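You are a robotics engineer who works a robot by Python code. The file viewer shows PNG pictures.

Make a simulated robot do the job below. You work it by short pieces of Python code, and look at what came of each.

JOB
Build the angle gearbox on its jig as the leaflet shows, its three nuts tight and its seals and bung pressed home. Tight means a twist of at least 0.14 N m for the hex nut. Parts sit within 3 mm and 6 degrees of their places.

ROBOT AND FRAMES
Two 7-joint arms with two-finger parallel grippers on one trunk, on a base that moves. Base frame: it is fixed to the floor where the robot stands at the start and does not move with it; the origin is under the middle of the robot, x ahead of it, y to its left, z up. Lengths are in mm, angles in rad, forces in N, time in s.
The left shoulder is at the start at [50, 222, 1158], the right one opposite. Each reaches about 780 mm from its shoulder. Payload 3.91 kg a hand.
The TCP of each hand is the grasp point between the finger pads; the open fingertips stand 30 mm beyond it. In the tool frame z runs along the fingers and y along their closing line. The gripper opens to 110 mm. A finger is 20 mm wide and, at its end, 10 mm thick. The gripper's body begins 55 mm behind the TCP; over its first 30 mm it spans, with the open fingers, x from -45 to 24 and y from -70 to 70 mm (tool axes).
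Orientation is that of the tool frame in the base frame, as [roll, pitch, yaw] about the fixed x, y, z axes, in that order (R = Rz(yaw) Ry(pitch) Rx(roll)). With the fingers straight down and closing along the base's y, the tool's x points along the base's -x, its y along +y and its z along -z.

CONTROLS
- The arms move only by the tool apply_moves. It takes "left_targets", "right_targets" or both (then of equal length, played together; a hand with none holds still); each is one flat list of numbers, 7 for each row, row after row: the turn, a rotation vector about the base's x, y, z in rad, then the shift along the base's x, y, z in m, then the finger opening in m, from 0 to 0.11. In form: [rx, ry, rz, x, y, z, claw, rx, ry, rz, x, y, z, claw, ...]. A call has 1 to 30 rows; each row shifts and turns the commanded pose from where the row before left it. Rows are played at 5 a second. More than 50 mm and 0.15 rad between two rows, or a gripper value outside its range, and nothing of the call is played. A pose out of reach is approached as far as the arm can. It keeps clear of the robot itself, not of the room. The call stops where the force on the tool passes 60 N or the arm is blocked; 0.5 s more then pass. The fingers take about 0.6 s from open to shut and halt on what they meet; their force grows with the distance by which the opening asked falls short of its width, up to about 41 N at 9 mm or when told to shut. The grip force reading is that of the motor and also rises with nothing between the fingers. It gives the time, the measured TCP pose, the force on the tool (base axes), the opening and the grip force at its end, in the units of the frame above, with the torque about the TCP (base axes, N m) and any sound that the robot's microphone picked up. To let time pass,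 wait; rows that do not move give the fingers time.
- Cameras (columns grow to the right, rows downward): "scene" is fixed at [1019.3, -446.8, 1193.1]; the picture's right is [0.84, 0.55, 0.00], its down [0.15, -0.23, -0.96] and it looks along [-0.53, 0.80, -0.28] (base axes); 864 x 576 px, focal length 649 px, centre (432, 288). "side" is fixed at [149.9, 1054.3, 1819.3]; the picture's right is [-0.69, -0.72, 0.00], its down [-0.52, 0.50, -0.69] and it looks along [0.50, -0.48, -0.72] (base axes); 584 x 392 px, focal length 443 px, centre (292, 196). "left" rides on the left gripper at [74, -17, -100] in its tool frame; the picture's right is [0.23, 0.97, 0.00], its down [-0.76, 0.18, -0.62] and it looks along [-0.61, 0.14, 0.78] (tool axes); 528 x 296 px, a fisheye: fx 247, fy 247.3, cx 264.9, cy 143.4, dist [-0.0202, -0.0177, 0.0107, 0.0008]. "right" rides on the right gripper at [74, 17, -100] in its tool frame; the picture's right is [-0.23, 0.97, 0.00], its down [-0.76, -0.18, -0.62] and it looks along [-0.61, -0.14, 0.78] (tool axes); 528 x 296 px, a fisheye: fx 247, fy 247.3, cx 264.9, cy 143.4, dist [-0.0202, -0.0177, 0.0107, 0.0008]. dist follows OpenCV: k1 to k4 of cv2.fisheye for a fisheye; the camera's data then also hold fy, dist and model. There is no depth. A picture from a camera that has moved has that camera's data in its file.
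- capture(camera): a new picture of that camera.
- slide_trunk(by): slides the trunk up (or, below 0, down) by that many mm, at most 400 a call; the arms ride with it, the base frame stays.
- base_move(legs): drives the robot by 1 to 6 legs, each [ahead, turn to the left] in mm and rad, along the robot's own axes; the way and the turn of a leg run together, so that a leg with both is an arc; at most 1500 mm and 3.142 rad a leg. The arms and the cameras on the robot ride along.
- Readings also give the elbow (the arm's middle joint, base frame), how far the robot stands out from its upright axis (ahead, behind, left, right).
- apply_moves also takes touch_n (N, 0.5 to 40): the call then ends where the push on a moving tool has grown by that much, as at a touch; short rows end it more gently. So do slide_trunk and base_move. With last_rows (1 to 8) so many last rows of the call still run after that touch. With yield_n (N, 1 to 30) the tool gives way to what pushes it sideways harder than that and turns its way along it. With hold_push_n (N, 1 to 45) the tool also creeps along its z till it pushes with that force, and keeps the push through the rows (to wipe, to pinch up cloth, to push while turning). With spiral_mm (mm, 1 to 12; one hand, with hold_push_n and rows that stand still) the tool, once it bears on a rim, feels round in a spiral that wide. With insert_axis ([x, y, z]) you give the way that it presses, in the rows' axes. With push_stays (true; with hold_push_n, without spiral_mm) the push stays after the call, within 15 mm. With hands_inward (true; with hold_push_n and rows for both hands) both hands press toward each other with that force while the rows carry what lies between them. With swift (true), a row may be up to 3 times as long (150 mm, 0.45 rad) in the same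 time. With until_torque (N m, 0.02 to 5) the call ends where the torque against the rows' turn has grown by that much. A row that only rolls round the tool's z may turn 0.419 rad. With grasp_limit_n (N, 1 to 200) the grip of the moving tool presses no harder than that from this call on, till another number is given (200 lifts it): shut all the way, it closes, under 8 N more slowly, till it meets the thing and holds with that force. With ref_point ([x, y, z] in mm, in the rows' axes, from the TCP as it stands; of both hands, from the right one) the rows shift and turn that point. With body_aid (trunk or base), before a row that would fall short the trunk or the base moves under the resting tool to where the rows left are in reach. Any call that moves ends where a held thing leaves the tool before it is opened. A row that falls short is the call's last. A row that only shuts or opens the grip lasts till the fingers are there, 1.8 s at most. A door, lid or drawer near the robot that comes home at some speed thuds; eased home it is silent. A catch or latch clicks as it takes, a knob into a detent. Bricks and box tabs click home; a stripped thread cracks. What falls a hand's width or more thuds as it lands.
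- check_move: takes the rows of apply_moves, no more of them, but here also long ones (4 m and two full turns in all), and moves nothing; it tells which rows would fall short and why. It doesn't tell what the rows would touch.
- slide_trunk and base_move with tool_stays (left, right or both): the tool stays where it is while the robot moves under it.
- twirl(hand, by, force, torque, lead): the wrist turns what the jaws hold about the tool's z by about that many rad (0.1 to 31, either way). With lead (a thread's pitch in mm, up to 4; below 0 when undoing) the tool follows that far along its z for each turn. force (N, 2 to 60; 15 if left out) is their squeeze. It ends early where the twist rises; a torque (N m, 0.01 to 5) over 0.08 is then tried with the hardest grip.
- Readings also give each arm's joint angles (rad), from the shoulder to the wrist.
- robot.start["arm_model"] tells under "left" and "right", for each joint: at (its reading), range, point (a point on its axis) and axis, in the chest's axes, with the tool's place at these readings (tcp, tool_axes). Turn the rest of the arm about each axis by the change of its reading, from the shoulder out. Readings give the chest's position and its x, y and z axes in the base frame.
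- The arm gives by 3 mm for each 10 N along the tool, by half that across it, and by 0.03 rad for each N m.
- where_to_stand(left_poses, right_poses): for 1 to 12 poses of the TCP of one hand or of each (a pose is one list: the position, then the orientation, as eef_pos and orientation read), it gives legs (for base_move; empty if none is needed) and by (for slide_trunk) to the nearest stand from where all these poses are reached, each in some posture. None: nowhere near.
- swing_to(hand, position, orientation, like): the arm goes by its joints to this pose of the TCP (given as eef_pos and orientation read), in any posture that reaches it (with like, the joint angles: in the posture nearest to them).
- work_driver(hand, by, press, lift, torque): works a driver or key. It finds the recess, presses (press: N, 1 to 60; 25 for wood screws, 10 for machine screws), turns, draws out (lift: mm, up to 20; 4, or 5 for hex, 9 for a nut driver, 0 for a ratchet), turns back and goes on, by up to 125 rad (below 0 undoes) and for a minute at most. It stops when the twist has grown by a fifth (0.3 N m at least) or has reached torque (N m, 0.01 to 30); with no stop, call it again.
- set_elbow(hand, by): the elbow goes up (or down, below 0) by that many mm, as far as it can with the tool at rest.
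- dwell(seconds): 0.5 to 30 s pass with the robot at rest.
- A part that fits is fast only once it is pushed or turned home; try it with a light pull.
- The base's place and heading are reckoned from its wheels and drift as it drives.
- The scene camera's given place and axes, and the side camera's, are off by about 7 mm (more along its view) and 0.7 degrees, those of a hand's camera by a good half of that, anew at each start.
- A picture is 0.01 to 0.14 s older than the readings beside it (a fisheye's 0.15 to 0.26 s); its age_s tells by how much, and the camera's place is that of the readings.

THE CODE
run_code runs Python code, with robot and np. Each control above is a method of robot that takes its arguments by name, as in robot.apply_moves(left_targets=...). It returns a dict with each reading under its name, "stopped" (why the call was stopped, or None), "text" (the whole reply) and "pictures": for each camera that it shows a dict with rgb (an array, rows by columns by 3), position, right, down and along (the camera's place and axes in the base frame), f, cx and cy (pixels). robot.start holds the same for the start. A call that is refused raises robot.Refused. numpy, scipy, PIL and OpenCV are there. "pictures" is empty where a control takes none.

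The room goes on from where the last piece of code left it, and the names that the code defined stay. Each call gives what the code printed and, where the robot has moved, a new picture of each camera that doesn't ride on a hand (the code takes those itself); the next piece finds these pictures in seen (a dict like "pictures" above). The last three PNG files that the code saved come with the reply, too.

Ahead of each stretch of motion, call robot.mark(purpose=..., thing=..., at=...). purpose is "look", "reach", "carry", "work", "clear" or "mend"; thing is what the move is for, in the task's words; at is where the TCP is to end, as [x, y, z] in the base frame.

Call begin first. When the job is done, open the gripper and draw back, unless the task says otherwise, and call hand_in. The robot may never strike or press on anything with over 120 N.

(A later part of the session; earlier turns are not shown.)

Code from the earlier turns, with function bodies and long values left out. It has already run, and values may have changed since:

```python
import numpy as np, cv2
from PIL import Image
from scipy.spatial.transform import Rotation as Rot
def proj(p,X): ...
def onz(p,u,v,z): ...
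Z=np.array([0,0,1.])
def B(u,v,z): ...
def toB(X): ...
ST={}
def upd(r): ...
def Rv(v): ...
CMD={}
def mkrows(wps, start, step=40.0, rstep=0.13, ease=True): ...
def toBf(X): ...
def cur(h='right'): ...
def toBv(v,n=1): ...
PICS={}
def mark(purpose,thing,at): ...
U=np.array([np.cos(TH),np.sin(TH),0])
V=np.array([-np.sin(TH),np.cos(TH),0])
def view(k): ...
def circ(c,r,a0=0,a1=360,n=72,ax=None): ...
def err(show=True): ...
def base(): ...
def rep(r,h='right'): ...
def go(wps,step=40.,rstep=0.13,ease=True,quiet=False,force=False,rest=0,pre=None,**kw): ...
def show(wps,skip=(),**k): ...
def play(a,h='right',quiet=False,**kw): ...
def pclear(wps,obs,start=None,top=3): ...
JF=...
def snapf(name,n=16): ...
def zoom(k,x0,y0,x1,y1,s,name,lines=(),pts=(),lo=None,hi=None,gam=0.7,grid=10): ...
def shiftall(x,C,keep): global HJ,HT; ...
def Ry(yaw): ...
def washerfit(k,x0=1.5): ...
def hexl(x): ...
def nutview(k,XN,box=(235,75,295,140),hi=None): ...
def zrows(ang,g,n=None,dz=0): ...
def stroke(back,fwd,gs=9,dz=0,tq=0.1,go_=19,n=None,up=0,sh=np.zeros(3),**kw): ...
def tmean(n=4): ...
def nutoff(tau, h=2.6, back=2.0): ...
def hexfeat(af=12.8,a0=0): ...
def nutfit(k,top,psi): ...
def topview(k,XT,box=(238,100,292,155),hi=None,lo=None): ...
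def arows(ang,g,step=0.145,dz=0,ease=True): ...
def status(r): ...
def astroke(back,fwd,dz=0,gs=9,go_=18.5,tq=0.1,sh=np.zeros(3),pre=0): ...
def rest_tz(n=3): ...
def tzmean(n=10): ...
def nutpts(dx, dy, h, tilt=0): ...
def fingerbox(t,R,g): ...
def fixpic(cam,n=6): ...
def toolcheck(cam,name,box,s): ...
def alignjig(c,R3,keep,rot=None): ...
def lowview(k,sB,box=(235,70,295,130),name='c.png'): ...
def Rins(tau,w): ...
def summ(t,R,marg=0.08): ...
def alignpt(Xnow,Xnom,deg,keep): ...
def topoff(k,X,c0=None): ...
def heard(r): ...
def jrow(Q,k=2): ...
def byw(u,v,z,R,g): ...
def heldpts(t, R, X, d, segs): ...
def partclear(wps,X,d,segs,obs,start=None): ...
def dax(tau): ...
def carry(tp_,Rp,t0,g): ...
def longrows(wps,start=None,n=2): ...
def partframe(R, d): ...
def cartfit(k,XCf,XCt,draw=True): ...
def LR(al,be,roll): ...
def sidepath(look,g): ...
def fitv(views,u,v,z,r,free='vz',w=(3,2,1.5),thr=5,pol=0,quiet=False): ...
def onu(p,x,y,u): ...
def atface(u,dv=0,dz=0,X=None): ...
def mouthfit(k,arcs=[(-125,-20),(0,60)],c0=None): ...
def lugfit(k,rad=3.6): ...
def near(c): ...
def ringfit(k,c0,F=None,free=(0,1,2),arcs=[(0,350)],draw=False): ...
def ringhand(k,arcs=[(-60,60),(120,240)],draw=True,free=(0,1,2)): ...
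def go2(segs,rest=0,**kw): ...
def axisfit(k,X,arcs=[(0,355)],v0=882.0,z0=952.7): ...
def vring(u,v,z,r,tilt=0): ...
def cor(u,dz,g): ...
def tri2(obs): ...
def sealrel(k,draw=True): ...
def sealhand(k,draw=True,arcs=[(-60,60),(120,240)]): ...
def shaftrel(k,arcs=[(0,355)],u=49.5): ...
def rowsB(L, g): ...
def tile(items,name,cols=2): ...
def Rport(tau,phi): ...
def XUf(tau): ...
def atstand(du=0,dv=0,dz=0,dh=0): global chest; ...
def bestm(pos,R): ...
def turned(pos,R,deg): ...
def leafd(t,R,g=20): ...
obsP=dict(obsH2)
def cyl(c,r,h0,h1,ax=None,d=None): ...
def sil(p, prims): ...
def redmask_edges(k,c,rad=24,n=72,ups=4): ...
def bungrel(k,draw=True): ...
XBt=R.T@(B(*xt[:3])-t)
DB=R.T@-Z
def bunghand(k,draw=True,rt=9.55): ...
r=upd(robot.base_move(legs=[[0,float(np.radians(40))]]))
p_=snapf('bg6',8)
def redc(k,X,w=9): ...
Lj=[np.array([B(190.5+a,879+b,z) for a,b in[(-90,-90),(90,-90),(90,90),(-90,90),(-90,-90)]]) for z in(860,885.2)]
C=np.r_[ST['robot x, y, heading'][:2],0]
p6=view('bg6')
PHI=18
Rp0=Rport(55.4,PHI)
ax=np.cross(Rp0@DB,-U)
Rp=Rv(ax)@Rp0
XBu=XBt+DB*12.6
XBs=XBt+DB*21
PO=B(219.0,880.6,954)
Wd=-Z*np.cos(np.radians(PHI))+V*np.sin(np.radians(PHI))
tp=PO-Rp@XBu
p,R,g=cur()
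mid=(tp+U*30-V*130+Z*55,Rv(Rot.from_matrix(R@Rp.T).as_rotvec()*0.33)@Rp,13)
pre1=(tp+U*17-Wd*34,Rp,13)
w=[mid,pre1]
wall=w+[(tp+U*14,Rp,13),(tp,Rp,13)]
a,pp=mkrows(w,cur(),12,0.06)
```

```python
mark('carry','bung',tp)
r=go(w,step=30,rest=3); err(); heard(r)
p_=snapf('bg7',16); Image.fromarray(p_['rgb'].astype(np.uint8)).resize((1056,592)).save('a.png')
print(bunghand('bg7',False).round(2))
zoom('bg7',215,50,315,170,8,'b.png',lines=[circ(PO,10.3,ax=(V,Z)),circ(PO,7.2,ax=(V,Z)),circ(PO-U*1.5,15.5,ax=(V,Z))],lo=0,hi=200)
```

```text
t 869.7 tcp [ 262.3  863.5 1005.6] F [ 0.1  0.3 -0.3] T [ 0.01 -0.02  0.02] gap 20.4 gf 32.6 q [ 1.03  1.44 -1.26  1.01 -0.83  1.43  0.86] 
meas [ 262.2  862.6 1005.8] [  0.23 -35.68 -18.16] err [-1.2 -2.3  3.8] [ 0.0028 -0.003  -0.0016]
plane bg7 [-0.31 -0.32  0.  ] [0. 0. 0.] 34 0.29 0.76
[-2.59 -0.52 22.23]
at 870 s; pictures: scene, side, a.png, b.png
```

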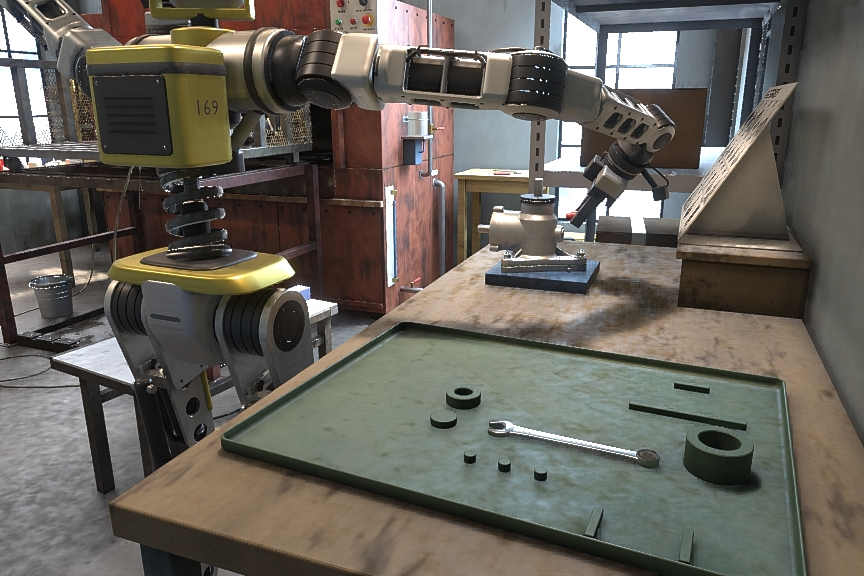

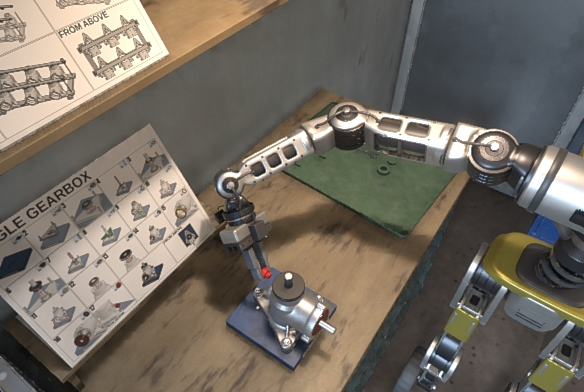

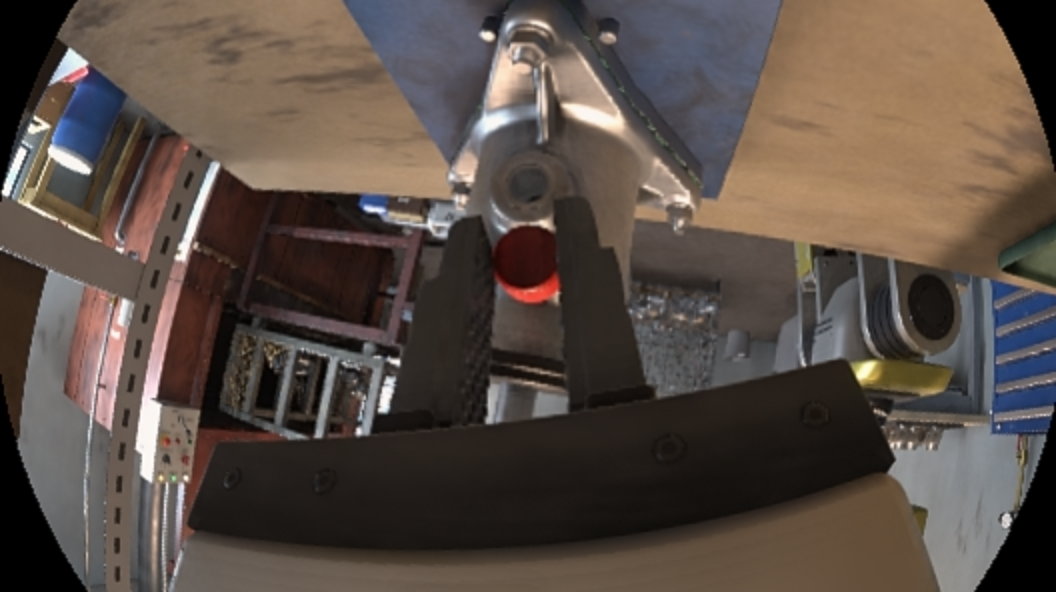

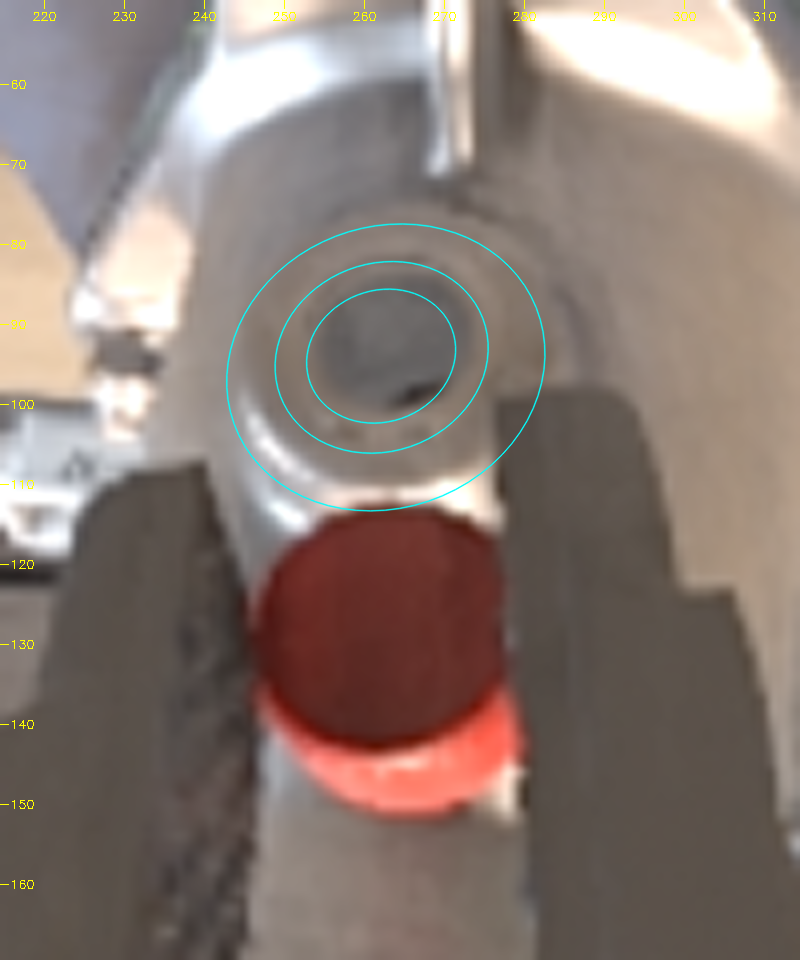

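```python
PICS['s_91']=fixpic('S0',24); PICS['d_91']=fixpic('D0',16)
def bungL(k):
    t,R=view(k)['tcp']; F=partframe(R,DB); a=(F[:,0],F[:,1])
    return [circ(t+R@(XBt+DB*s),r_,ax=a) for s,r_ in((0,10.8),(12.6,10.8),(21,6.7))]
LP=[circ(PO,10.3,ax=(V,Z)),circ(PO-U*1.5,15.5,ax=(V,Z))]
zoom('s_91',545,195,605,250,16,'a.png',lines=bungL('bg7')+LP,lo=0,hi=220)
zoom('s_91',545,195,605,250,16,'b.png',lo=0,hi=220)
zoom('bg7',238,68,292,118,18,'c.png',lo=60,hi=150,gam=1.0)
```

```text
at 870 s; pictures: a.png, b.png, c.png
```

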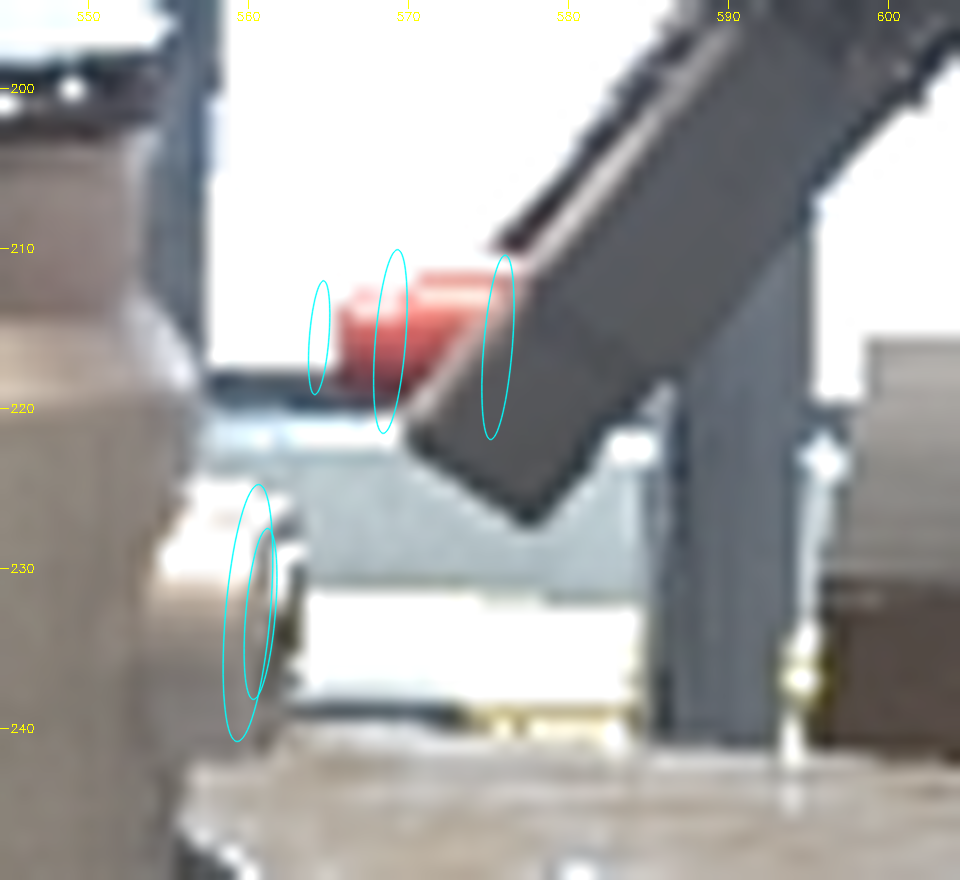

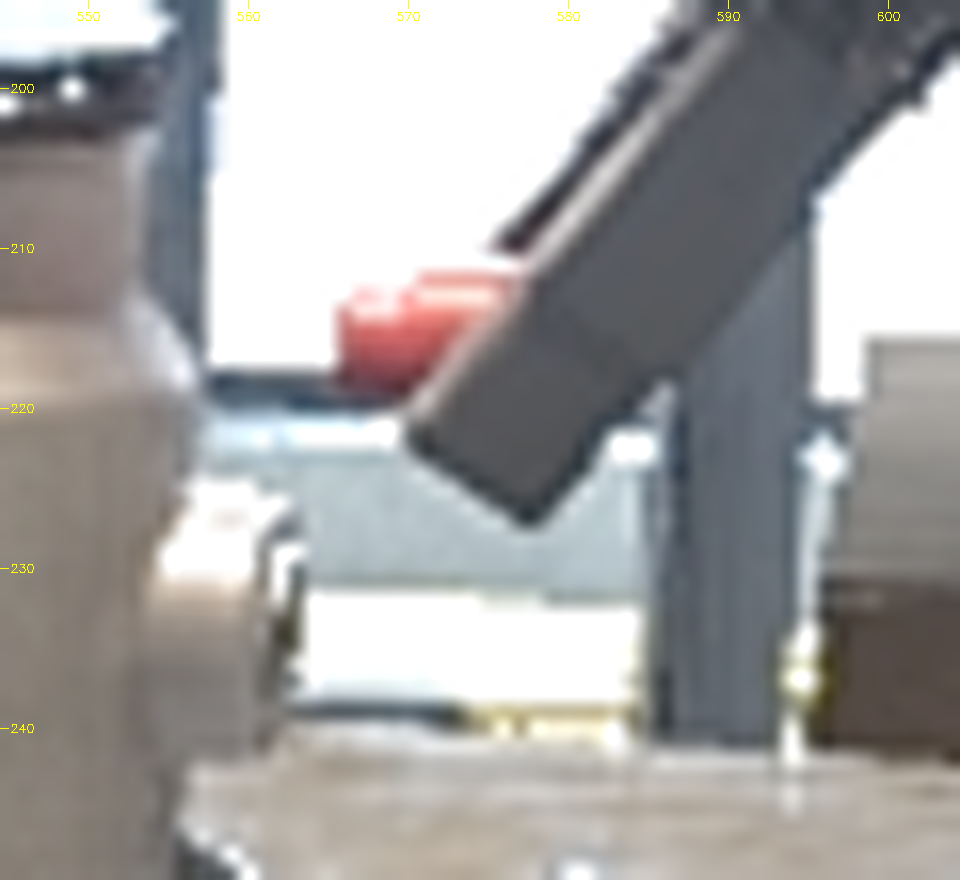

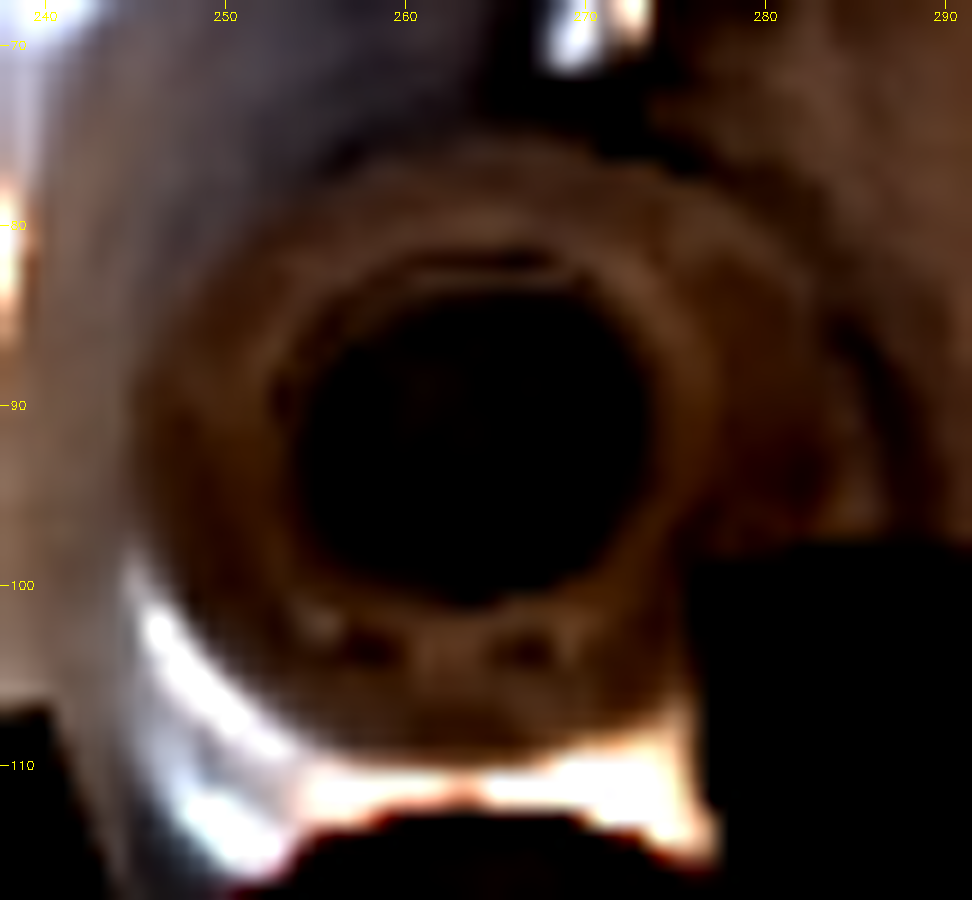

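```python
p=view('bg7'); c0=toBf(onu(p,263.8,92.3,219.5)); print(c0.round(2))
xh=fitv(['bg7'],219.5,c0[1],c0[2],7.3,'vzr',w=(2,1.5),pol=1,thr=2.5)
for a in range(0,360,45): print(a,proj(p,circ(B(218,xh[1],xh[2]),15.5,a,a+1,2,ax=(V,Z)))[0].round(1),end='; ')
print()
xo=fitv([('bg7',20,125),('bg7',190,360)],218,xh[1],xh[2],15.3,'vzr',w=(2,1.5),thr=3)
xr=fitv([('bg7',0,355)],219.5,xh[1],xh[2],10,'vzr',w=(1.2,1.2),thr=2,pol=-1)
zoom('bg7',238,68,292,118,18,'c.png',lo=40,hi=150,gam=1.0,lines=[circ(B(*x[:3]),x[3],ax=(V,Z)) for x in(xh,xo,xr)])
t,R=p['tcp']; print('stem tip',toB(t+R@XBs),'axis',toBv(R@DB*100))
```

```text
[219.5  879.32 952.84]
{'u': 219.5, 'v': 879.24, 'z': 952.74, 'r': 7.58} n 70 med 0.21 inl 0.94
0 [245.1  91.6]; 45 [247.7 104.7]; 90 [260.5 111.6]; 135 [275.9 107.4]; 180 [284.3  94.9]; 225 [280.6  81.9]; 270 [267.9  75.9]; 315 [253.4  79.9]; 
{'u': 218.0, 'v': 879.05, 'z': 951.94, 'r': 15.45} n 125 med 0.23 inl 0.84
{'u': 219.5, 'v': 879.84, 'z': 951.74, 'r': 10.62} n 58 med 0.19 inl 0.97
stem tip [226.5 867.9 990.1] axis [-100.     0.2   -0.3]
at 870 s; pictures: c.png
```

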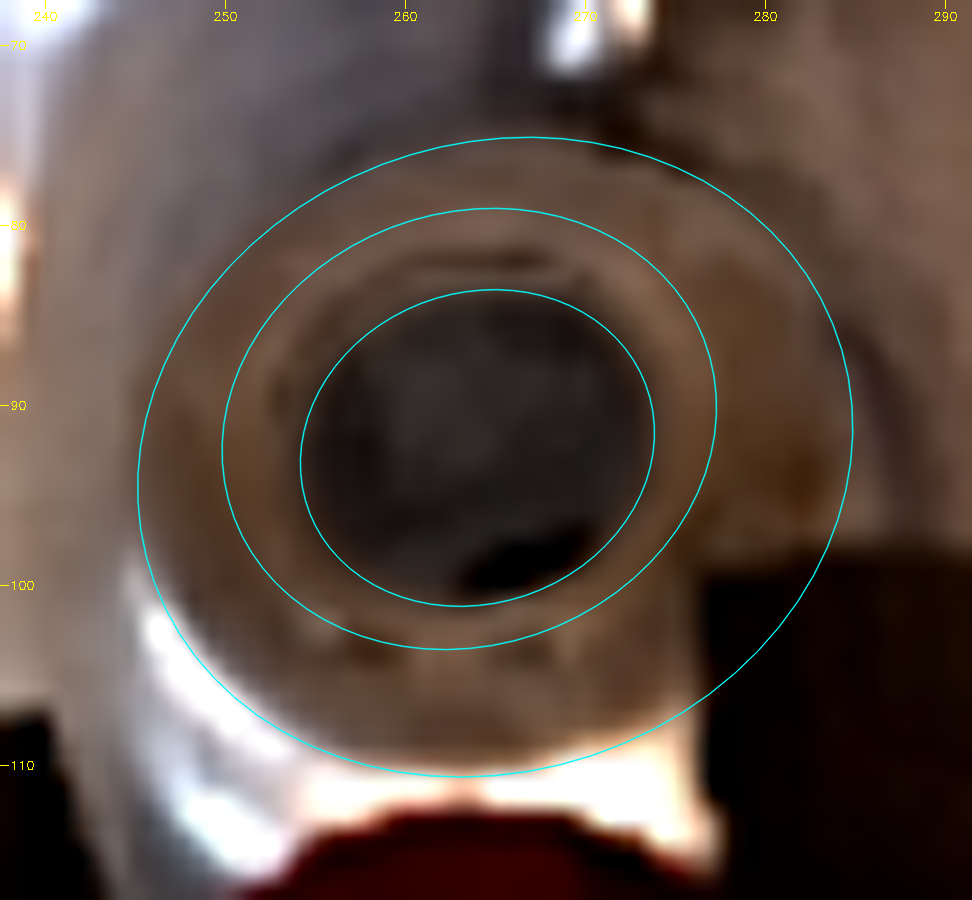

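```python
p,R,g=cur()
r=go([(p-U*1.5+V*11.2-Z*36.2,R,g)],step=10,rest=3); err(); heard(r)
p_=snapf('bg8',16); t,R=view('bg8')['tcp']; print('stem tip',toB(t+R@XBs),'axis',toBv(R@DB*100))
PO=B(220.2,879.1,953.2)
LP=[circ(PO,7.5,ax=(V,Z)),circ(PO-U*0.6,15.45,ax=(V,Z))]
zoom('bg8',230,95,300,175,12,'a.png',lines=LP,lo=20,hi=200,gam=0.9)
zoom('bg8',230,95,300,175,12,'b.png',lo=20,hi=200,gam=0.9)
PICS['s_92']=fixpic('S0',24); zoom('s_92',545,205,605,255,16,'c.png',lo=0,hi=220)
```

```text
t 871.4 tcp [261.4 874.2 967.8] F [-0.4  0.2 -0.4] T [-0.01 -0.02  0.  ] gap 20.4 gf 32.3 q [ 0.98  1.35 -1.27  0.91 -0.82  1.39  0.79] 
meas [260.5 873.5 969.4] [  0.28 -35.71 -18.19] err [-1.3 -2.5  3.6] [ 0.0033 -0.0027 -0.0006]
stem tip [224.8 878.8 953.6] axis [-100.     0.1   -0.3]
at 871 s; pictures: scene, side, a.png, b.png, c.png
```

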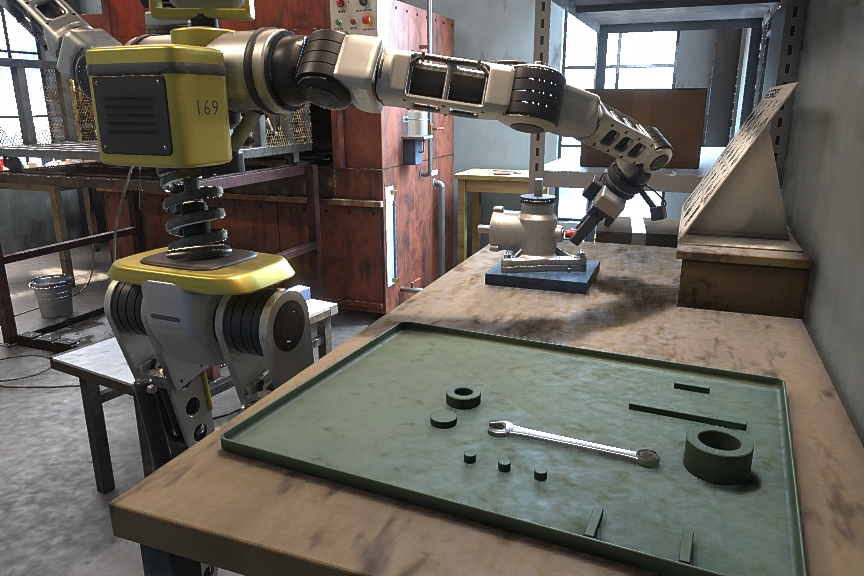

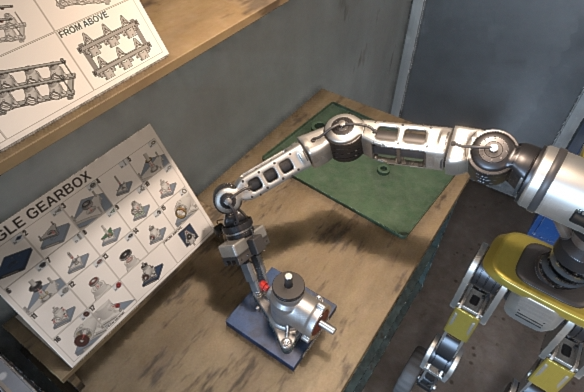

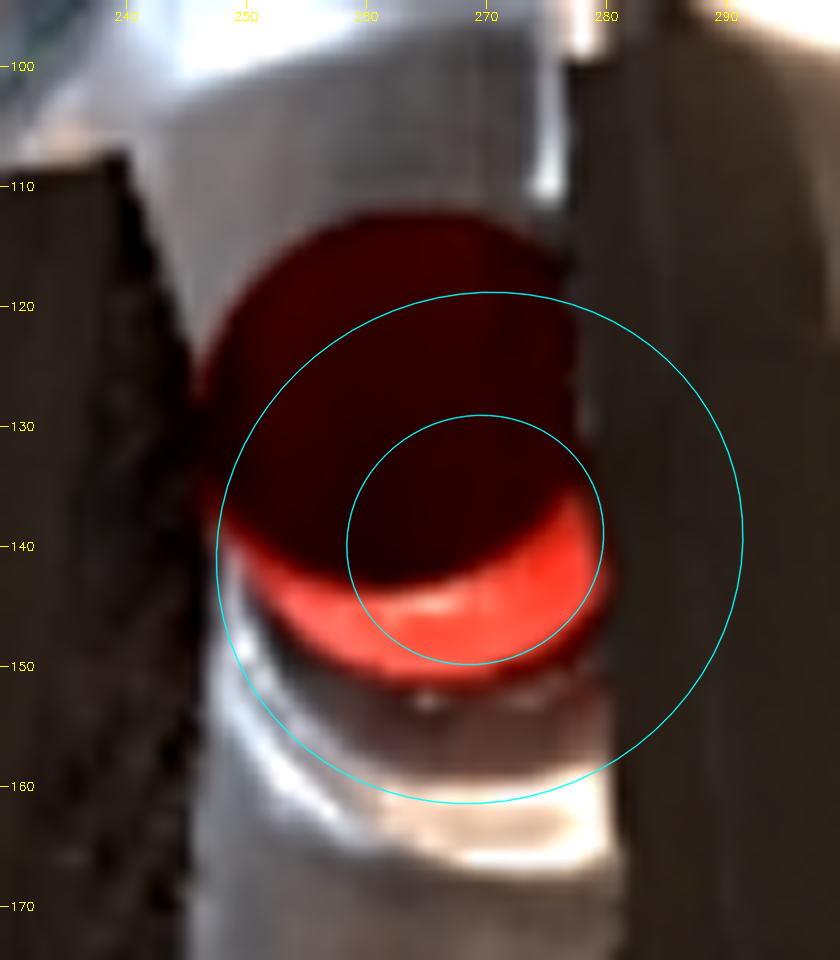

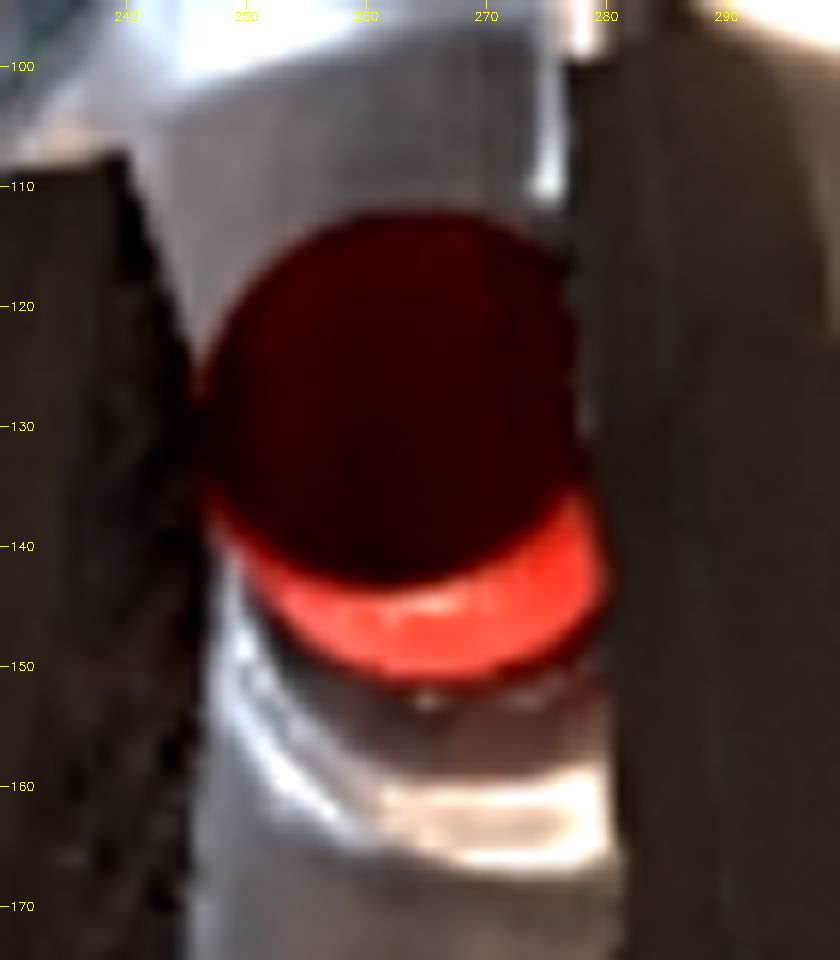

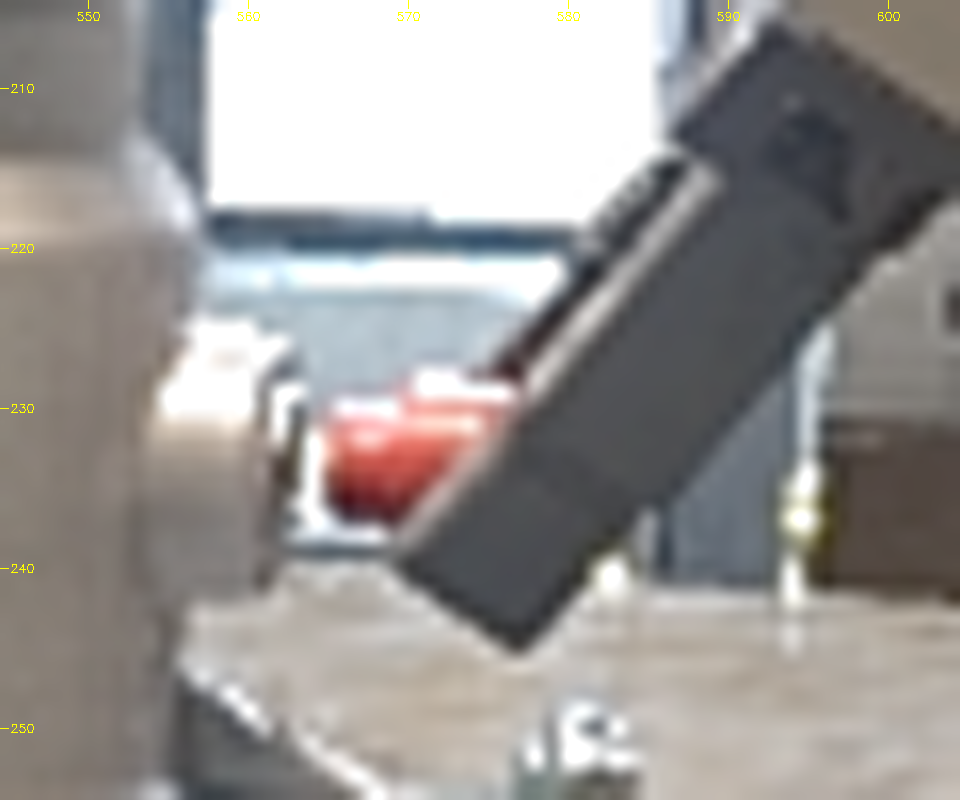

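```python
xo8=fitv([('bg8',15,120)],219.4,879.0,952.2,15.45,'vz',w=(3,2,1.5),thr=8,pol=1)
xo7=fitv([('bg7',15,120)],219.4,879.0,952.7,15.45,'vz',w=(3,2,1.5),thr=8,pol=1)
for k,px in(('bg7',(269.2,70.2)),('bg8',(275.2,110.0))): print(k,'rib glint at u=212',toB(onu(view(k),*px,212)))
# scene camera: red-ness profile of the stem and head, brightness profile of the port
for k in('s_91','s_92'):
    im=view(k)['rgb'].astype(np.float32); red=im[...,0]-im[...,1]
    kh={'s_91':'bg7','s_92':'bg8'}[k]; t,R=view(kh)['tcp']; c=proj(view(k),t+R@(XBt+DB*17))[0]; print(k,'model stem mid',c.round(2))
    y0=int(c[1])-6
    for x in range(int(c[0])-2,int(c[0])+8): print(x,y0,np.round(red[y0:y0+14,x]).astype(int))
im=view('s_89')['rgb'].astype(np.float32).mean(2)
for x in range(556,566): print(x,222,np.round(im[222:245,x]).astype(int))
print(proj(view('s_89'),PO)[0].round(2), (proj(view('s_89'),PO+U*10)[0]-proj(view('s_89'),PO)[0]).round(2),(proj(view('s_89'),PO+Z*10)[0]-proj(view('s_89'),PO)[0]).round(2))
```

```text
{'u': 219.4, 'v': 878.02, 'z': 952.14, 'r': 15.45} n 72 med 0.17 inl 0.94
{'u': 219.4, 'v': 878.45, 'z': 952.49, 'r': 15.45} n 72 med 0.14 inl 1.0
bg7 rib glint at u=212 [212.  880.8 928. ]
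bg8 rib glint at u=212 [212.  880.3 927.6]
s_91 model stem mid [566.54 215.69]
564 209 [  0   0   0   1   1   2   2   1   0  -2  -8 -18 -28 -28]
565 209 [  0   0   0   2   2   1   0   0   0   8   0 -13 -26 -21]
566 209 [  0   0   1   3   9  58  68  59  40  24  10  -8 -24 -11]
567 209 [  0   0   2   2  51  78  92  83  58  35  16  -5 -21  -6]
568 209 [  0   0   3   3  58  73  99  91  67  40  19  -1 -17 -21]
569 209 [  0   1   3   4  54  80 104  95  70  43  21   4   0   0]
570 209 [  0   2   3   2  77 101 109  97  70  42  21   8   0  -5]
571 209 [  0   2  23  62  72 105 107  91  64  36  16   7   2  -2]
572 209 [  1   2   1  71  67 101  97  77  47  23  10   5   2  -1]
573 209 [ 1  3  1 72 63 89 77 52 28 11  4  2  0 -1]
s_92 model stem mid [565.69 233.54]
563 227 [-9 -9  0 -5  0  4  5  4  3 -1 -5 -6 -3  2]
564 227 [-14 -12  -9  -2   9  18   9   0   0   0  -9 -11  -6  -1]
565 227 [-16 -14  -6  13  39  56  55  45  28  10  -5 -11  -8  -2]
566 227 [-16 -14   0  31  70  92  91  74  49  25   4  -7  -7  -2]
567 227 [-16 -14  -1  35  80 103 106  89  62  35  12  -3  -6  -1]
568 227 [-15 -12   1  28  79  99 110  96  69  41  17   1  -3  -1]
569 227 [-14  -3  19  30  86 109 113 101  74  44  21   6   0   0]
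570 227 [-11   8  40  74  99 112 115  99  70  39  18   7   1   0]
571 227 [ -9  10   0  82  83 111 108  88  56  28  11   3   1  -1]
572 227 [-10   7   0  77  78 100  91  68  37  15   4   1  -1  -1]
556 222 [ 99  99  96 148 122 187 255 253 254 172 129 111  98  87  80  77  82  84  88  86  84  93  90]
557 222 [139 131 156 255 240 231 254 253 254 172 129 111  96  89  83  80  84  85  87  86 107 147 133]
558 222 [178 149 140 255 255 189 254 253 254 181 137 118 100  93  85  82  85  86  89  85 102 142 134]
559 222 [195 149 136 255 255 194 255 254 254 200 142 121 100  95  90  84  90  87  91  85 101 140 130]
560 222 [209 152 149 254 255 210 255 255 255 159 117 103  95  92  88  88  93  95  97  95 100 131 126]
561 222 [235 160 147 145 255 221 134 105  98  90 114  92  99  82  73  70  91  86  71  66 107 130 125]
562 222 [189 151 154 146 255 137  99 225 255 255 166  79  34  47  47  73  84  79  83 108 127 122 123]
563 222 [220 154 148 153 152 122 120 255 100  72  73  68  63  67  70  99 141  69 114 112 118 118 123]
564 222 [241 154 157 158 155 156 148 150 131 138 255 255 255 255 255 230 169  65 125 135 114 118 126]
565 222 [248 151 159 157 154 151 153 147 141 130 255 251 250 251 255 214 151  56 148 148 109 110 126]
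[561.21 233.44] [5.2  0.35] [ 0.26 -5.11]
at 871 s; pictures: none, as the robot has not moved
```

```python
mark('work','bung',PO-Rp@XBu)
r=play(rowsB([(-1,0,-0.45),(-1,0,-0.45)]+[(-1,0,0)]*8,13),touch_n=5); heard(r)
def bstat(k):
    snapf(k,12); t,R=view(k)['tcp']; print('stem tip',toB(t+R@XBs),'axis',toBv(R@DB*100),'F',toBv(ST['right_wrist_force']),'in hand',bunghand(k,False).round(2))
    zoom(k,230,95,300,175,12,'a.png',lo=20,hi=200,gam=0.9)
    PICS['s_'+k]=fixpic('S0',16); zoom('s_'+k,545,205,605,255,16,'c.png',lo=0,hi=220)
bstat('bg9')
```

```text
t 874.1 tcp [255.1 874.4 968.2] F [0.8 0.4 0.4] T [ 0.01 -0.02  0.01] gap 20.4 gf 32.0 q [ 0.97  1.36 -1.27  0.95 -0.81  1.36  0.81] stopped in row 10 (right hand): the force on the tool changed by as much as was asked; the commanded pose now lies on the row's line, as far along as the tool got
plane bg9 [-0.22 -0.37  0.  ] [0. 0. 0.] 35 0.27 0.8
stem tip [218.1 878.7 952.8] axis [-100.    -0.    -0.4] F [0.8 0.4 0.4] in hand [-2.64 -0.57 22.16]
at 874 s; pictures: scene, side, a.png, c.png
```

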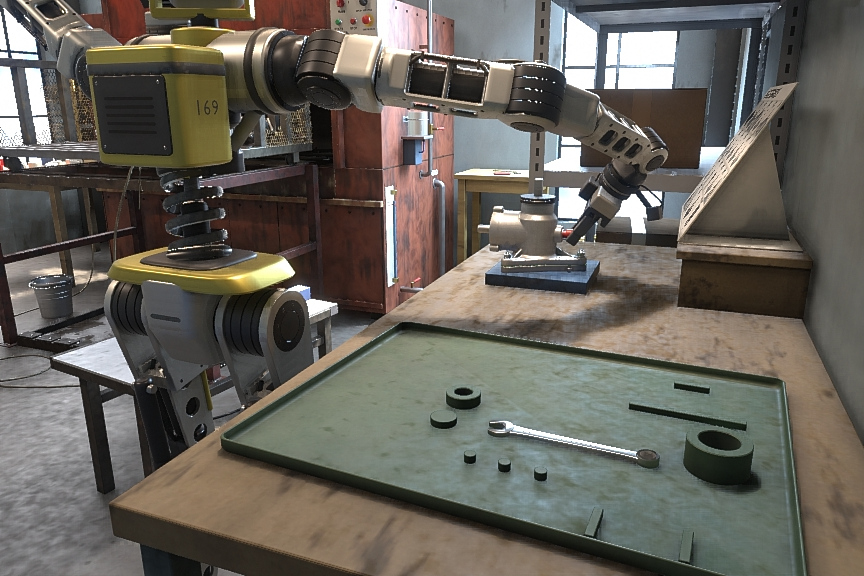

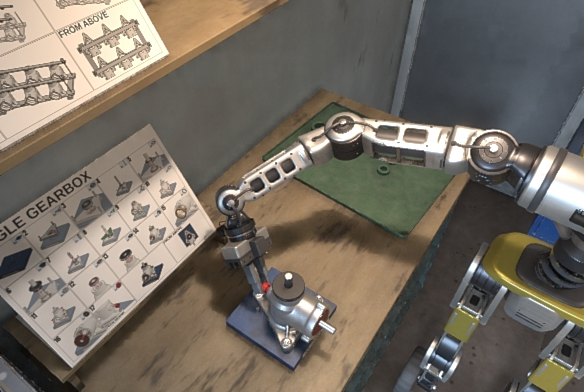

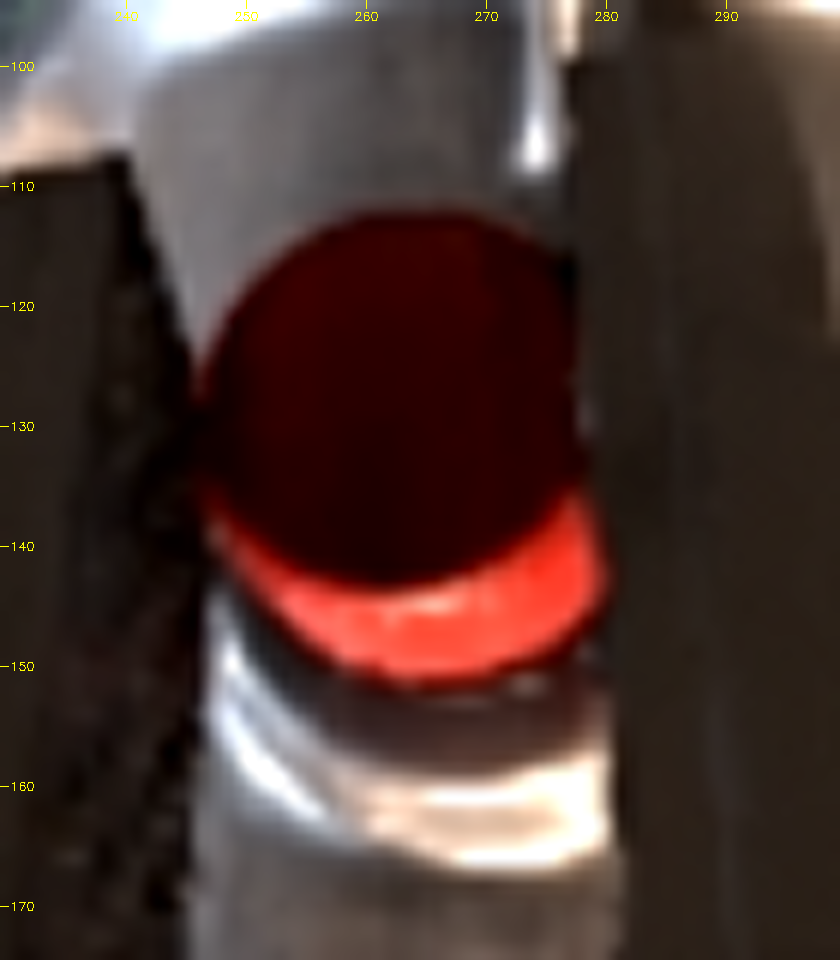

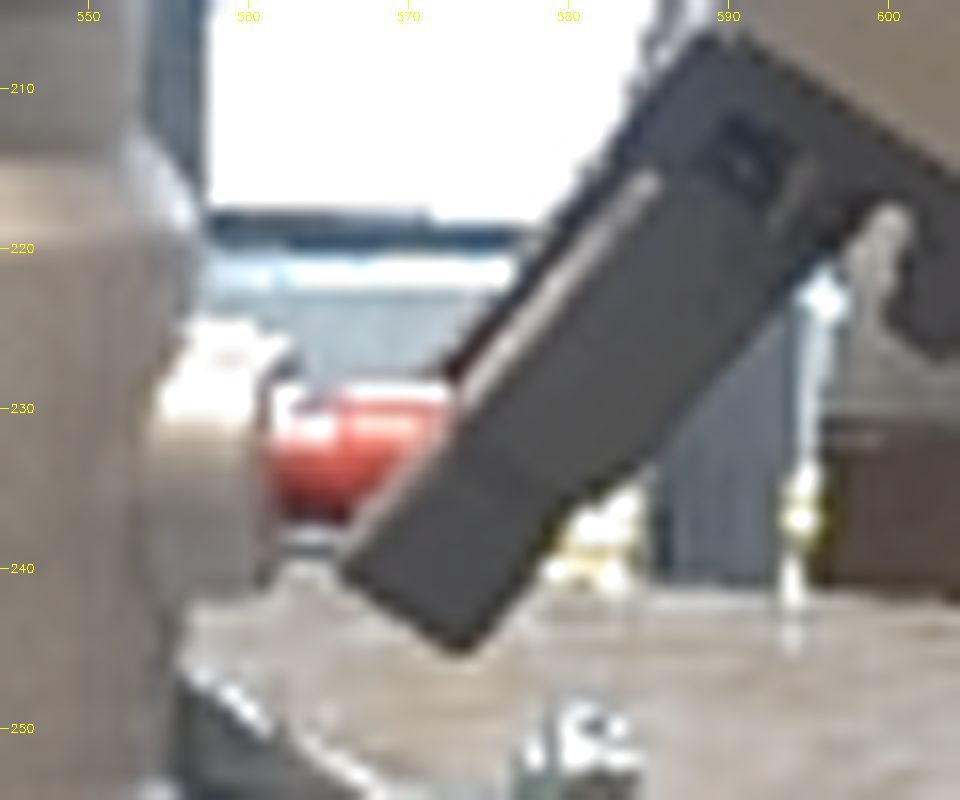

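```python
t,R=view('bg9')['tcp']; tip=toBf(t+R@XBs)
for uf in(217.3,218.1,219):
    h7=fitv(['bg7'],uf+0.3,879.2,952.3,7.5,'vz',w=(2,1.5),pol=1,thr=2.5,quiet=True); a7=fitv([('bg7',15,120)],uf,878.4,952,15.45,'vz',w=(3,2,1.5),thr=8,pol=1,quiet=True)
    a9=fitv([('bg9',15,120)],uf,878.0,952,15.45,'vz',w=(3,2,1.5),thr=8,pol=1,quiet=True)
    print(uf,'hole7',h7[1:3].round(2),'arc7',a7[1:3].round(2),'arc9',a9[1:3].round(2),'hole-tip',(a9+h7-a7)[1:3].round(2)-tip[1:3].round(2))
F=partframe(R,DB); a=(F[:,0],F[:,1])
zoom('bg9',235,105,295,170,15,'a.png',lo=10,hi=160,gam=0.8,lines=[circ(t+R@(XBt+DB*1),10.8,ax=a),circ(t+R@(XBt+DB*12.0),10.8,ax=a),circ(t+R@XBs,15.45,ax=a),circ(t+R@XBs,10.3,ax=a)])
for kh,k in(('bg9','d_93'),):
    PICS[k]=fixpic('D0',16); zoom(k,248,268,292,308,22,'b.png',lo=0,hi=240)
print(r['text'][400:700])
```

```text
217.3 hole7 [879.76 951.78] arc7 [879.11 951.64] arc9 [877.82 952.1 ] hole-tip [-0.22 -0.53]
218.1 hole7 [879.55 952.18] arc7 [878.86 951.96] arc9 [877.62 952.27] hole-tip [-0.39 -0.29]
219 hole7 [879.3  952.64] arc7 [878.57 952.32] arc9 [877.41 952.43] hole-tip [-0.55 -0.03]
t_wrist_force: [0.7, 0.5, 0.4]
right_wrist_torque: [0.01, -0.02, 0.01]
right_finger_gap: 20.4
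right_grip_force: 32.0
right_joint angles: [0.969, 1.361, -1.271, 0.951, -0.812, 1.365, 0.81]
right_elbow: [627.4, 418.0, 1203.9]
right joints allow a turn about the tool's z of: [2.094, -3.84]
trunk travel
at 874 s; pictures: a.png, b.png
```

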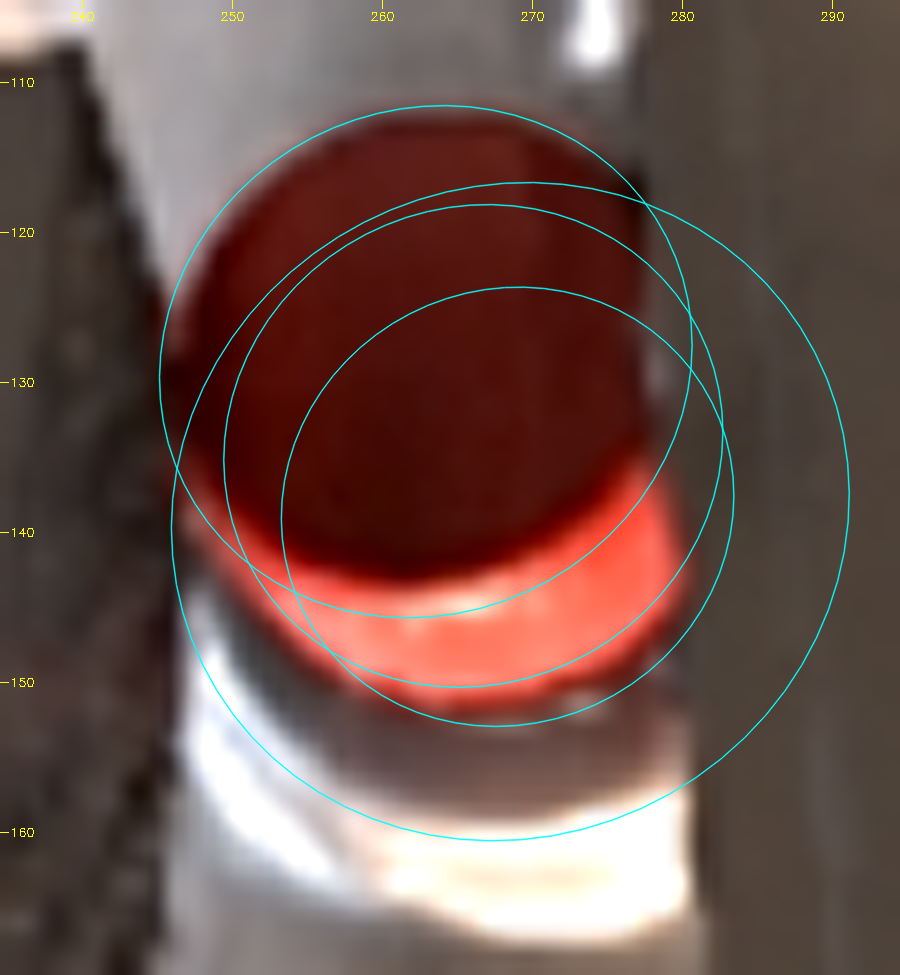

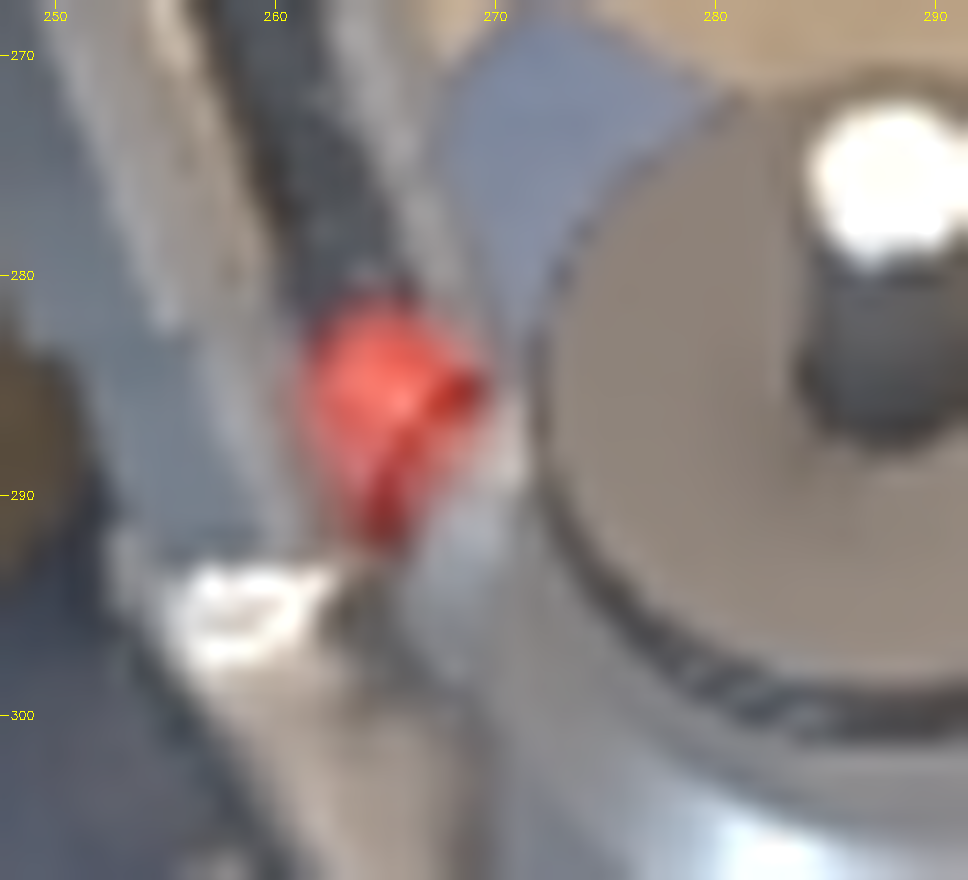

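```python
r=play(rowsB([(-0.1,-0.35,-0.4),(-0.2,-0.35,-0.4),(-0.4,0,0),(-0.6,0,0)]+[(-1,0,0)]*9,13),touch_n=7); heard(r)
bstat('bg10')
```

```text
t 876.1 tcp [253.9 875.1 968.2] F [ 2.6  1.4 -3.2] T [-0.   -0.14  0.01] gap 20.4 gf 32.4 q [ 0.97  1.38 -1.27  0.98 -0.82  1.34  0.83] stopped in row 7 (right hand): the force on the tool changed by as much as was asked; the commanded pose now lies on the row's line, as far along as the tool got
plane bg10 [-0.31 -0.3   0.  ] [0. 0. 0.] 34 0.27 0.76
stem tip [218.3 879.8 952. ] axis [-100.     0.9   -1.5] F [ 2.6  1.4 -3.2] in hand [-2.59 -0.49 22.23]
at 876 s; pictures: scene, side, a.png, c.png
```

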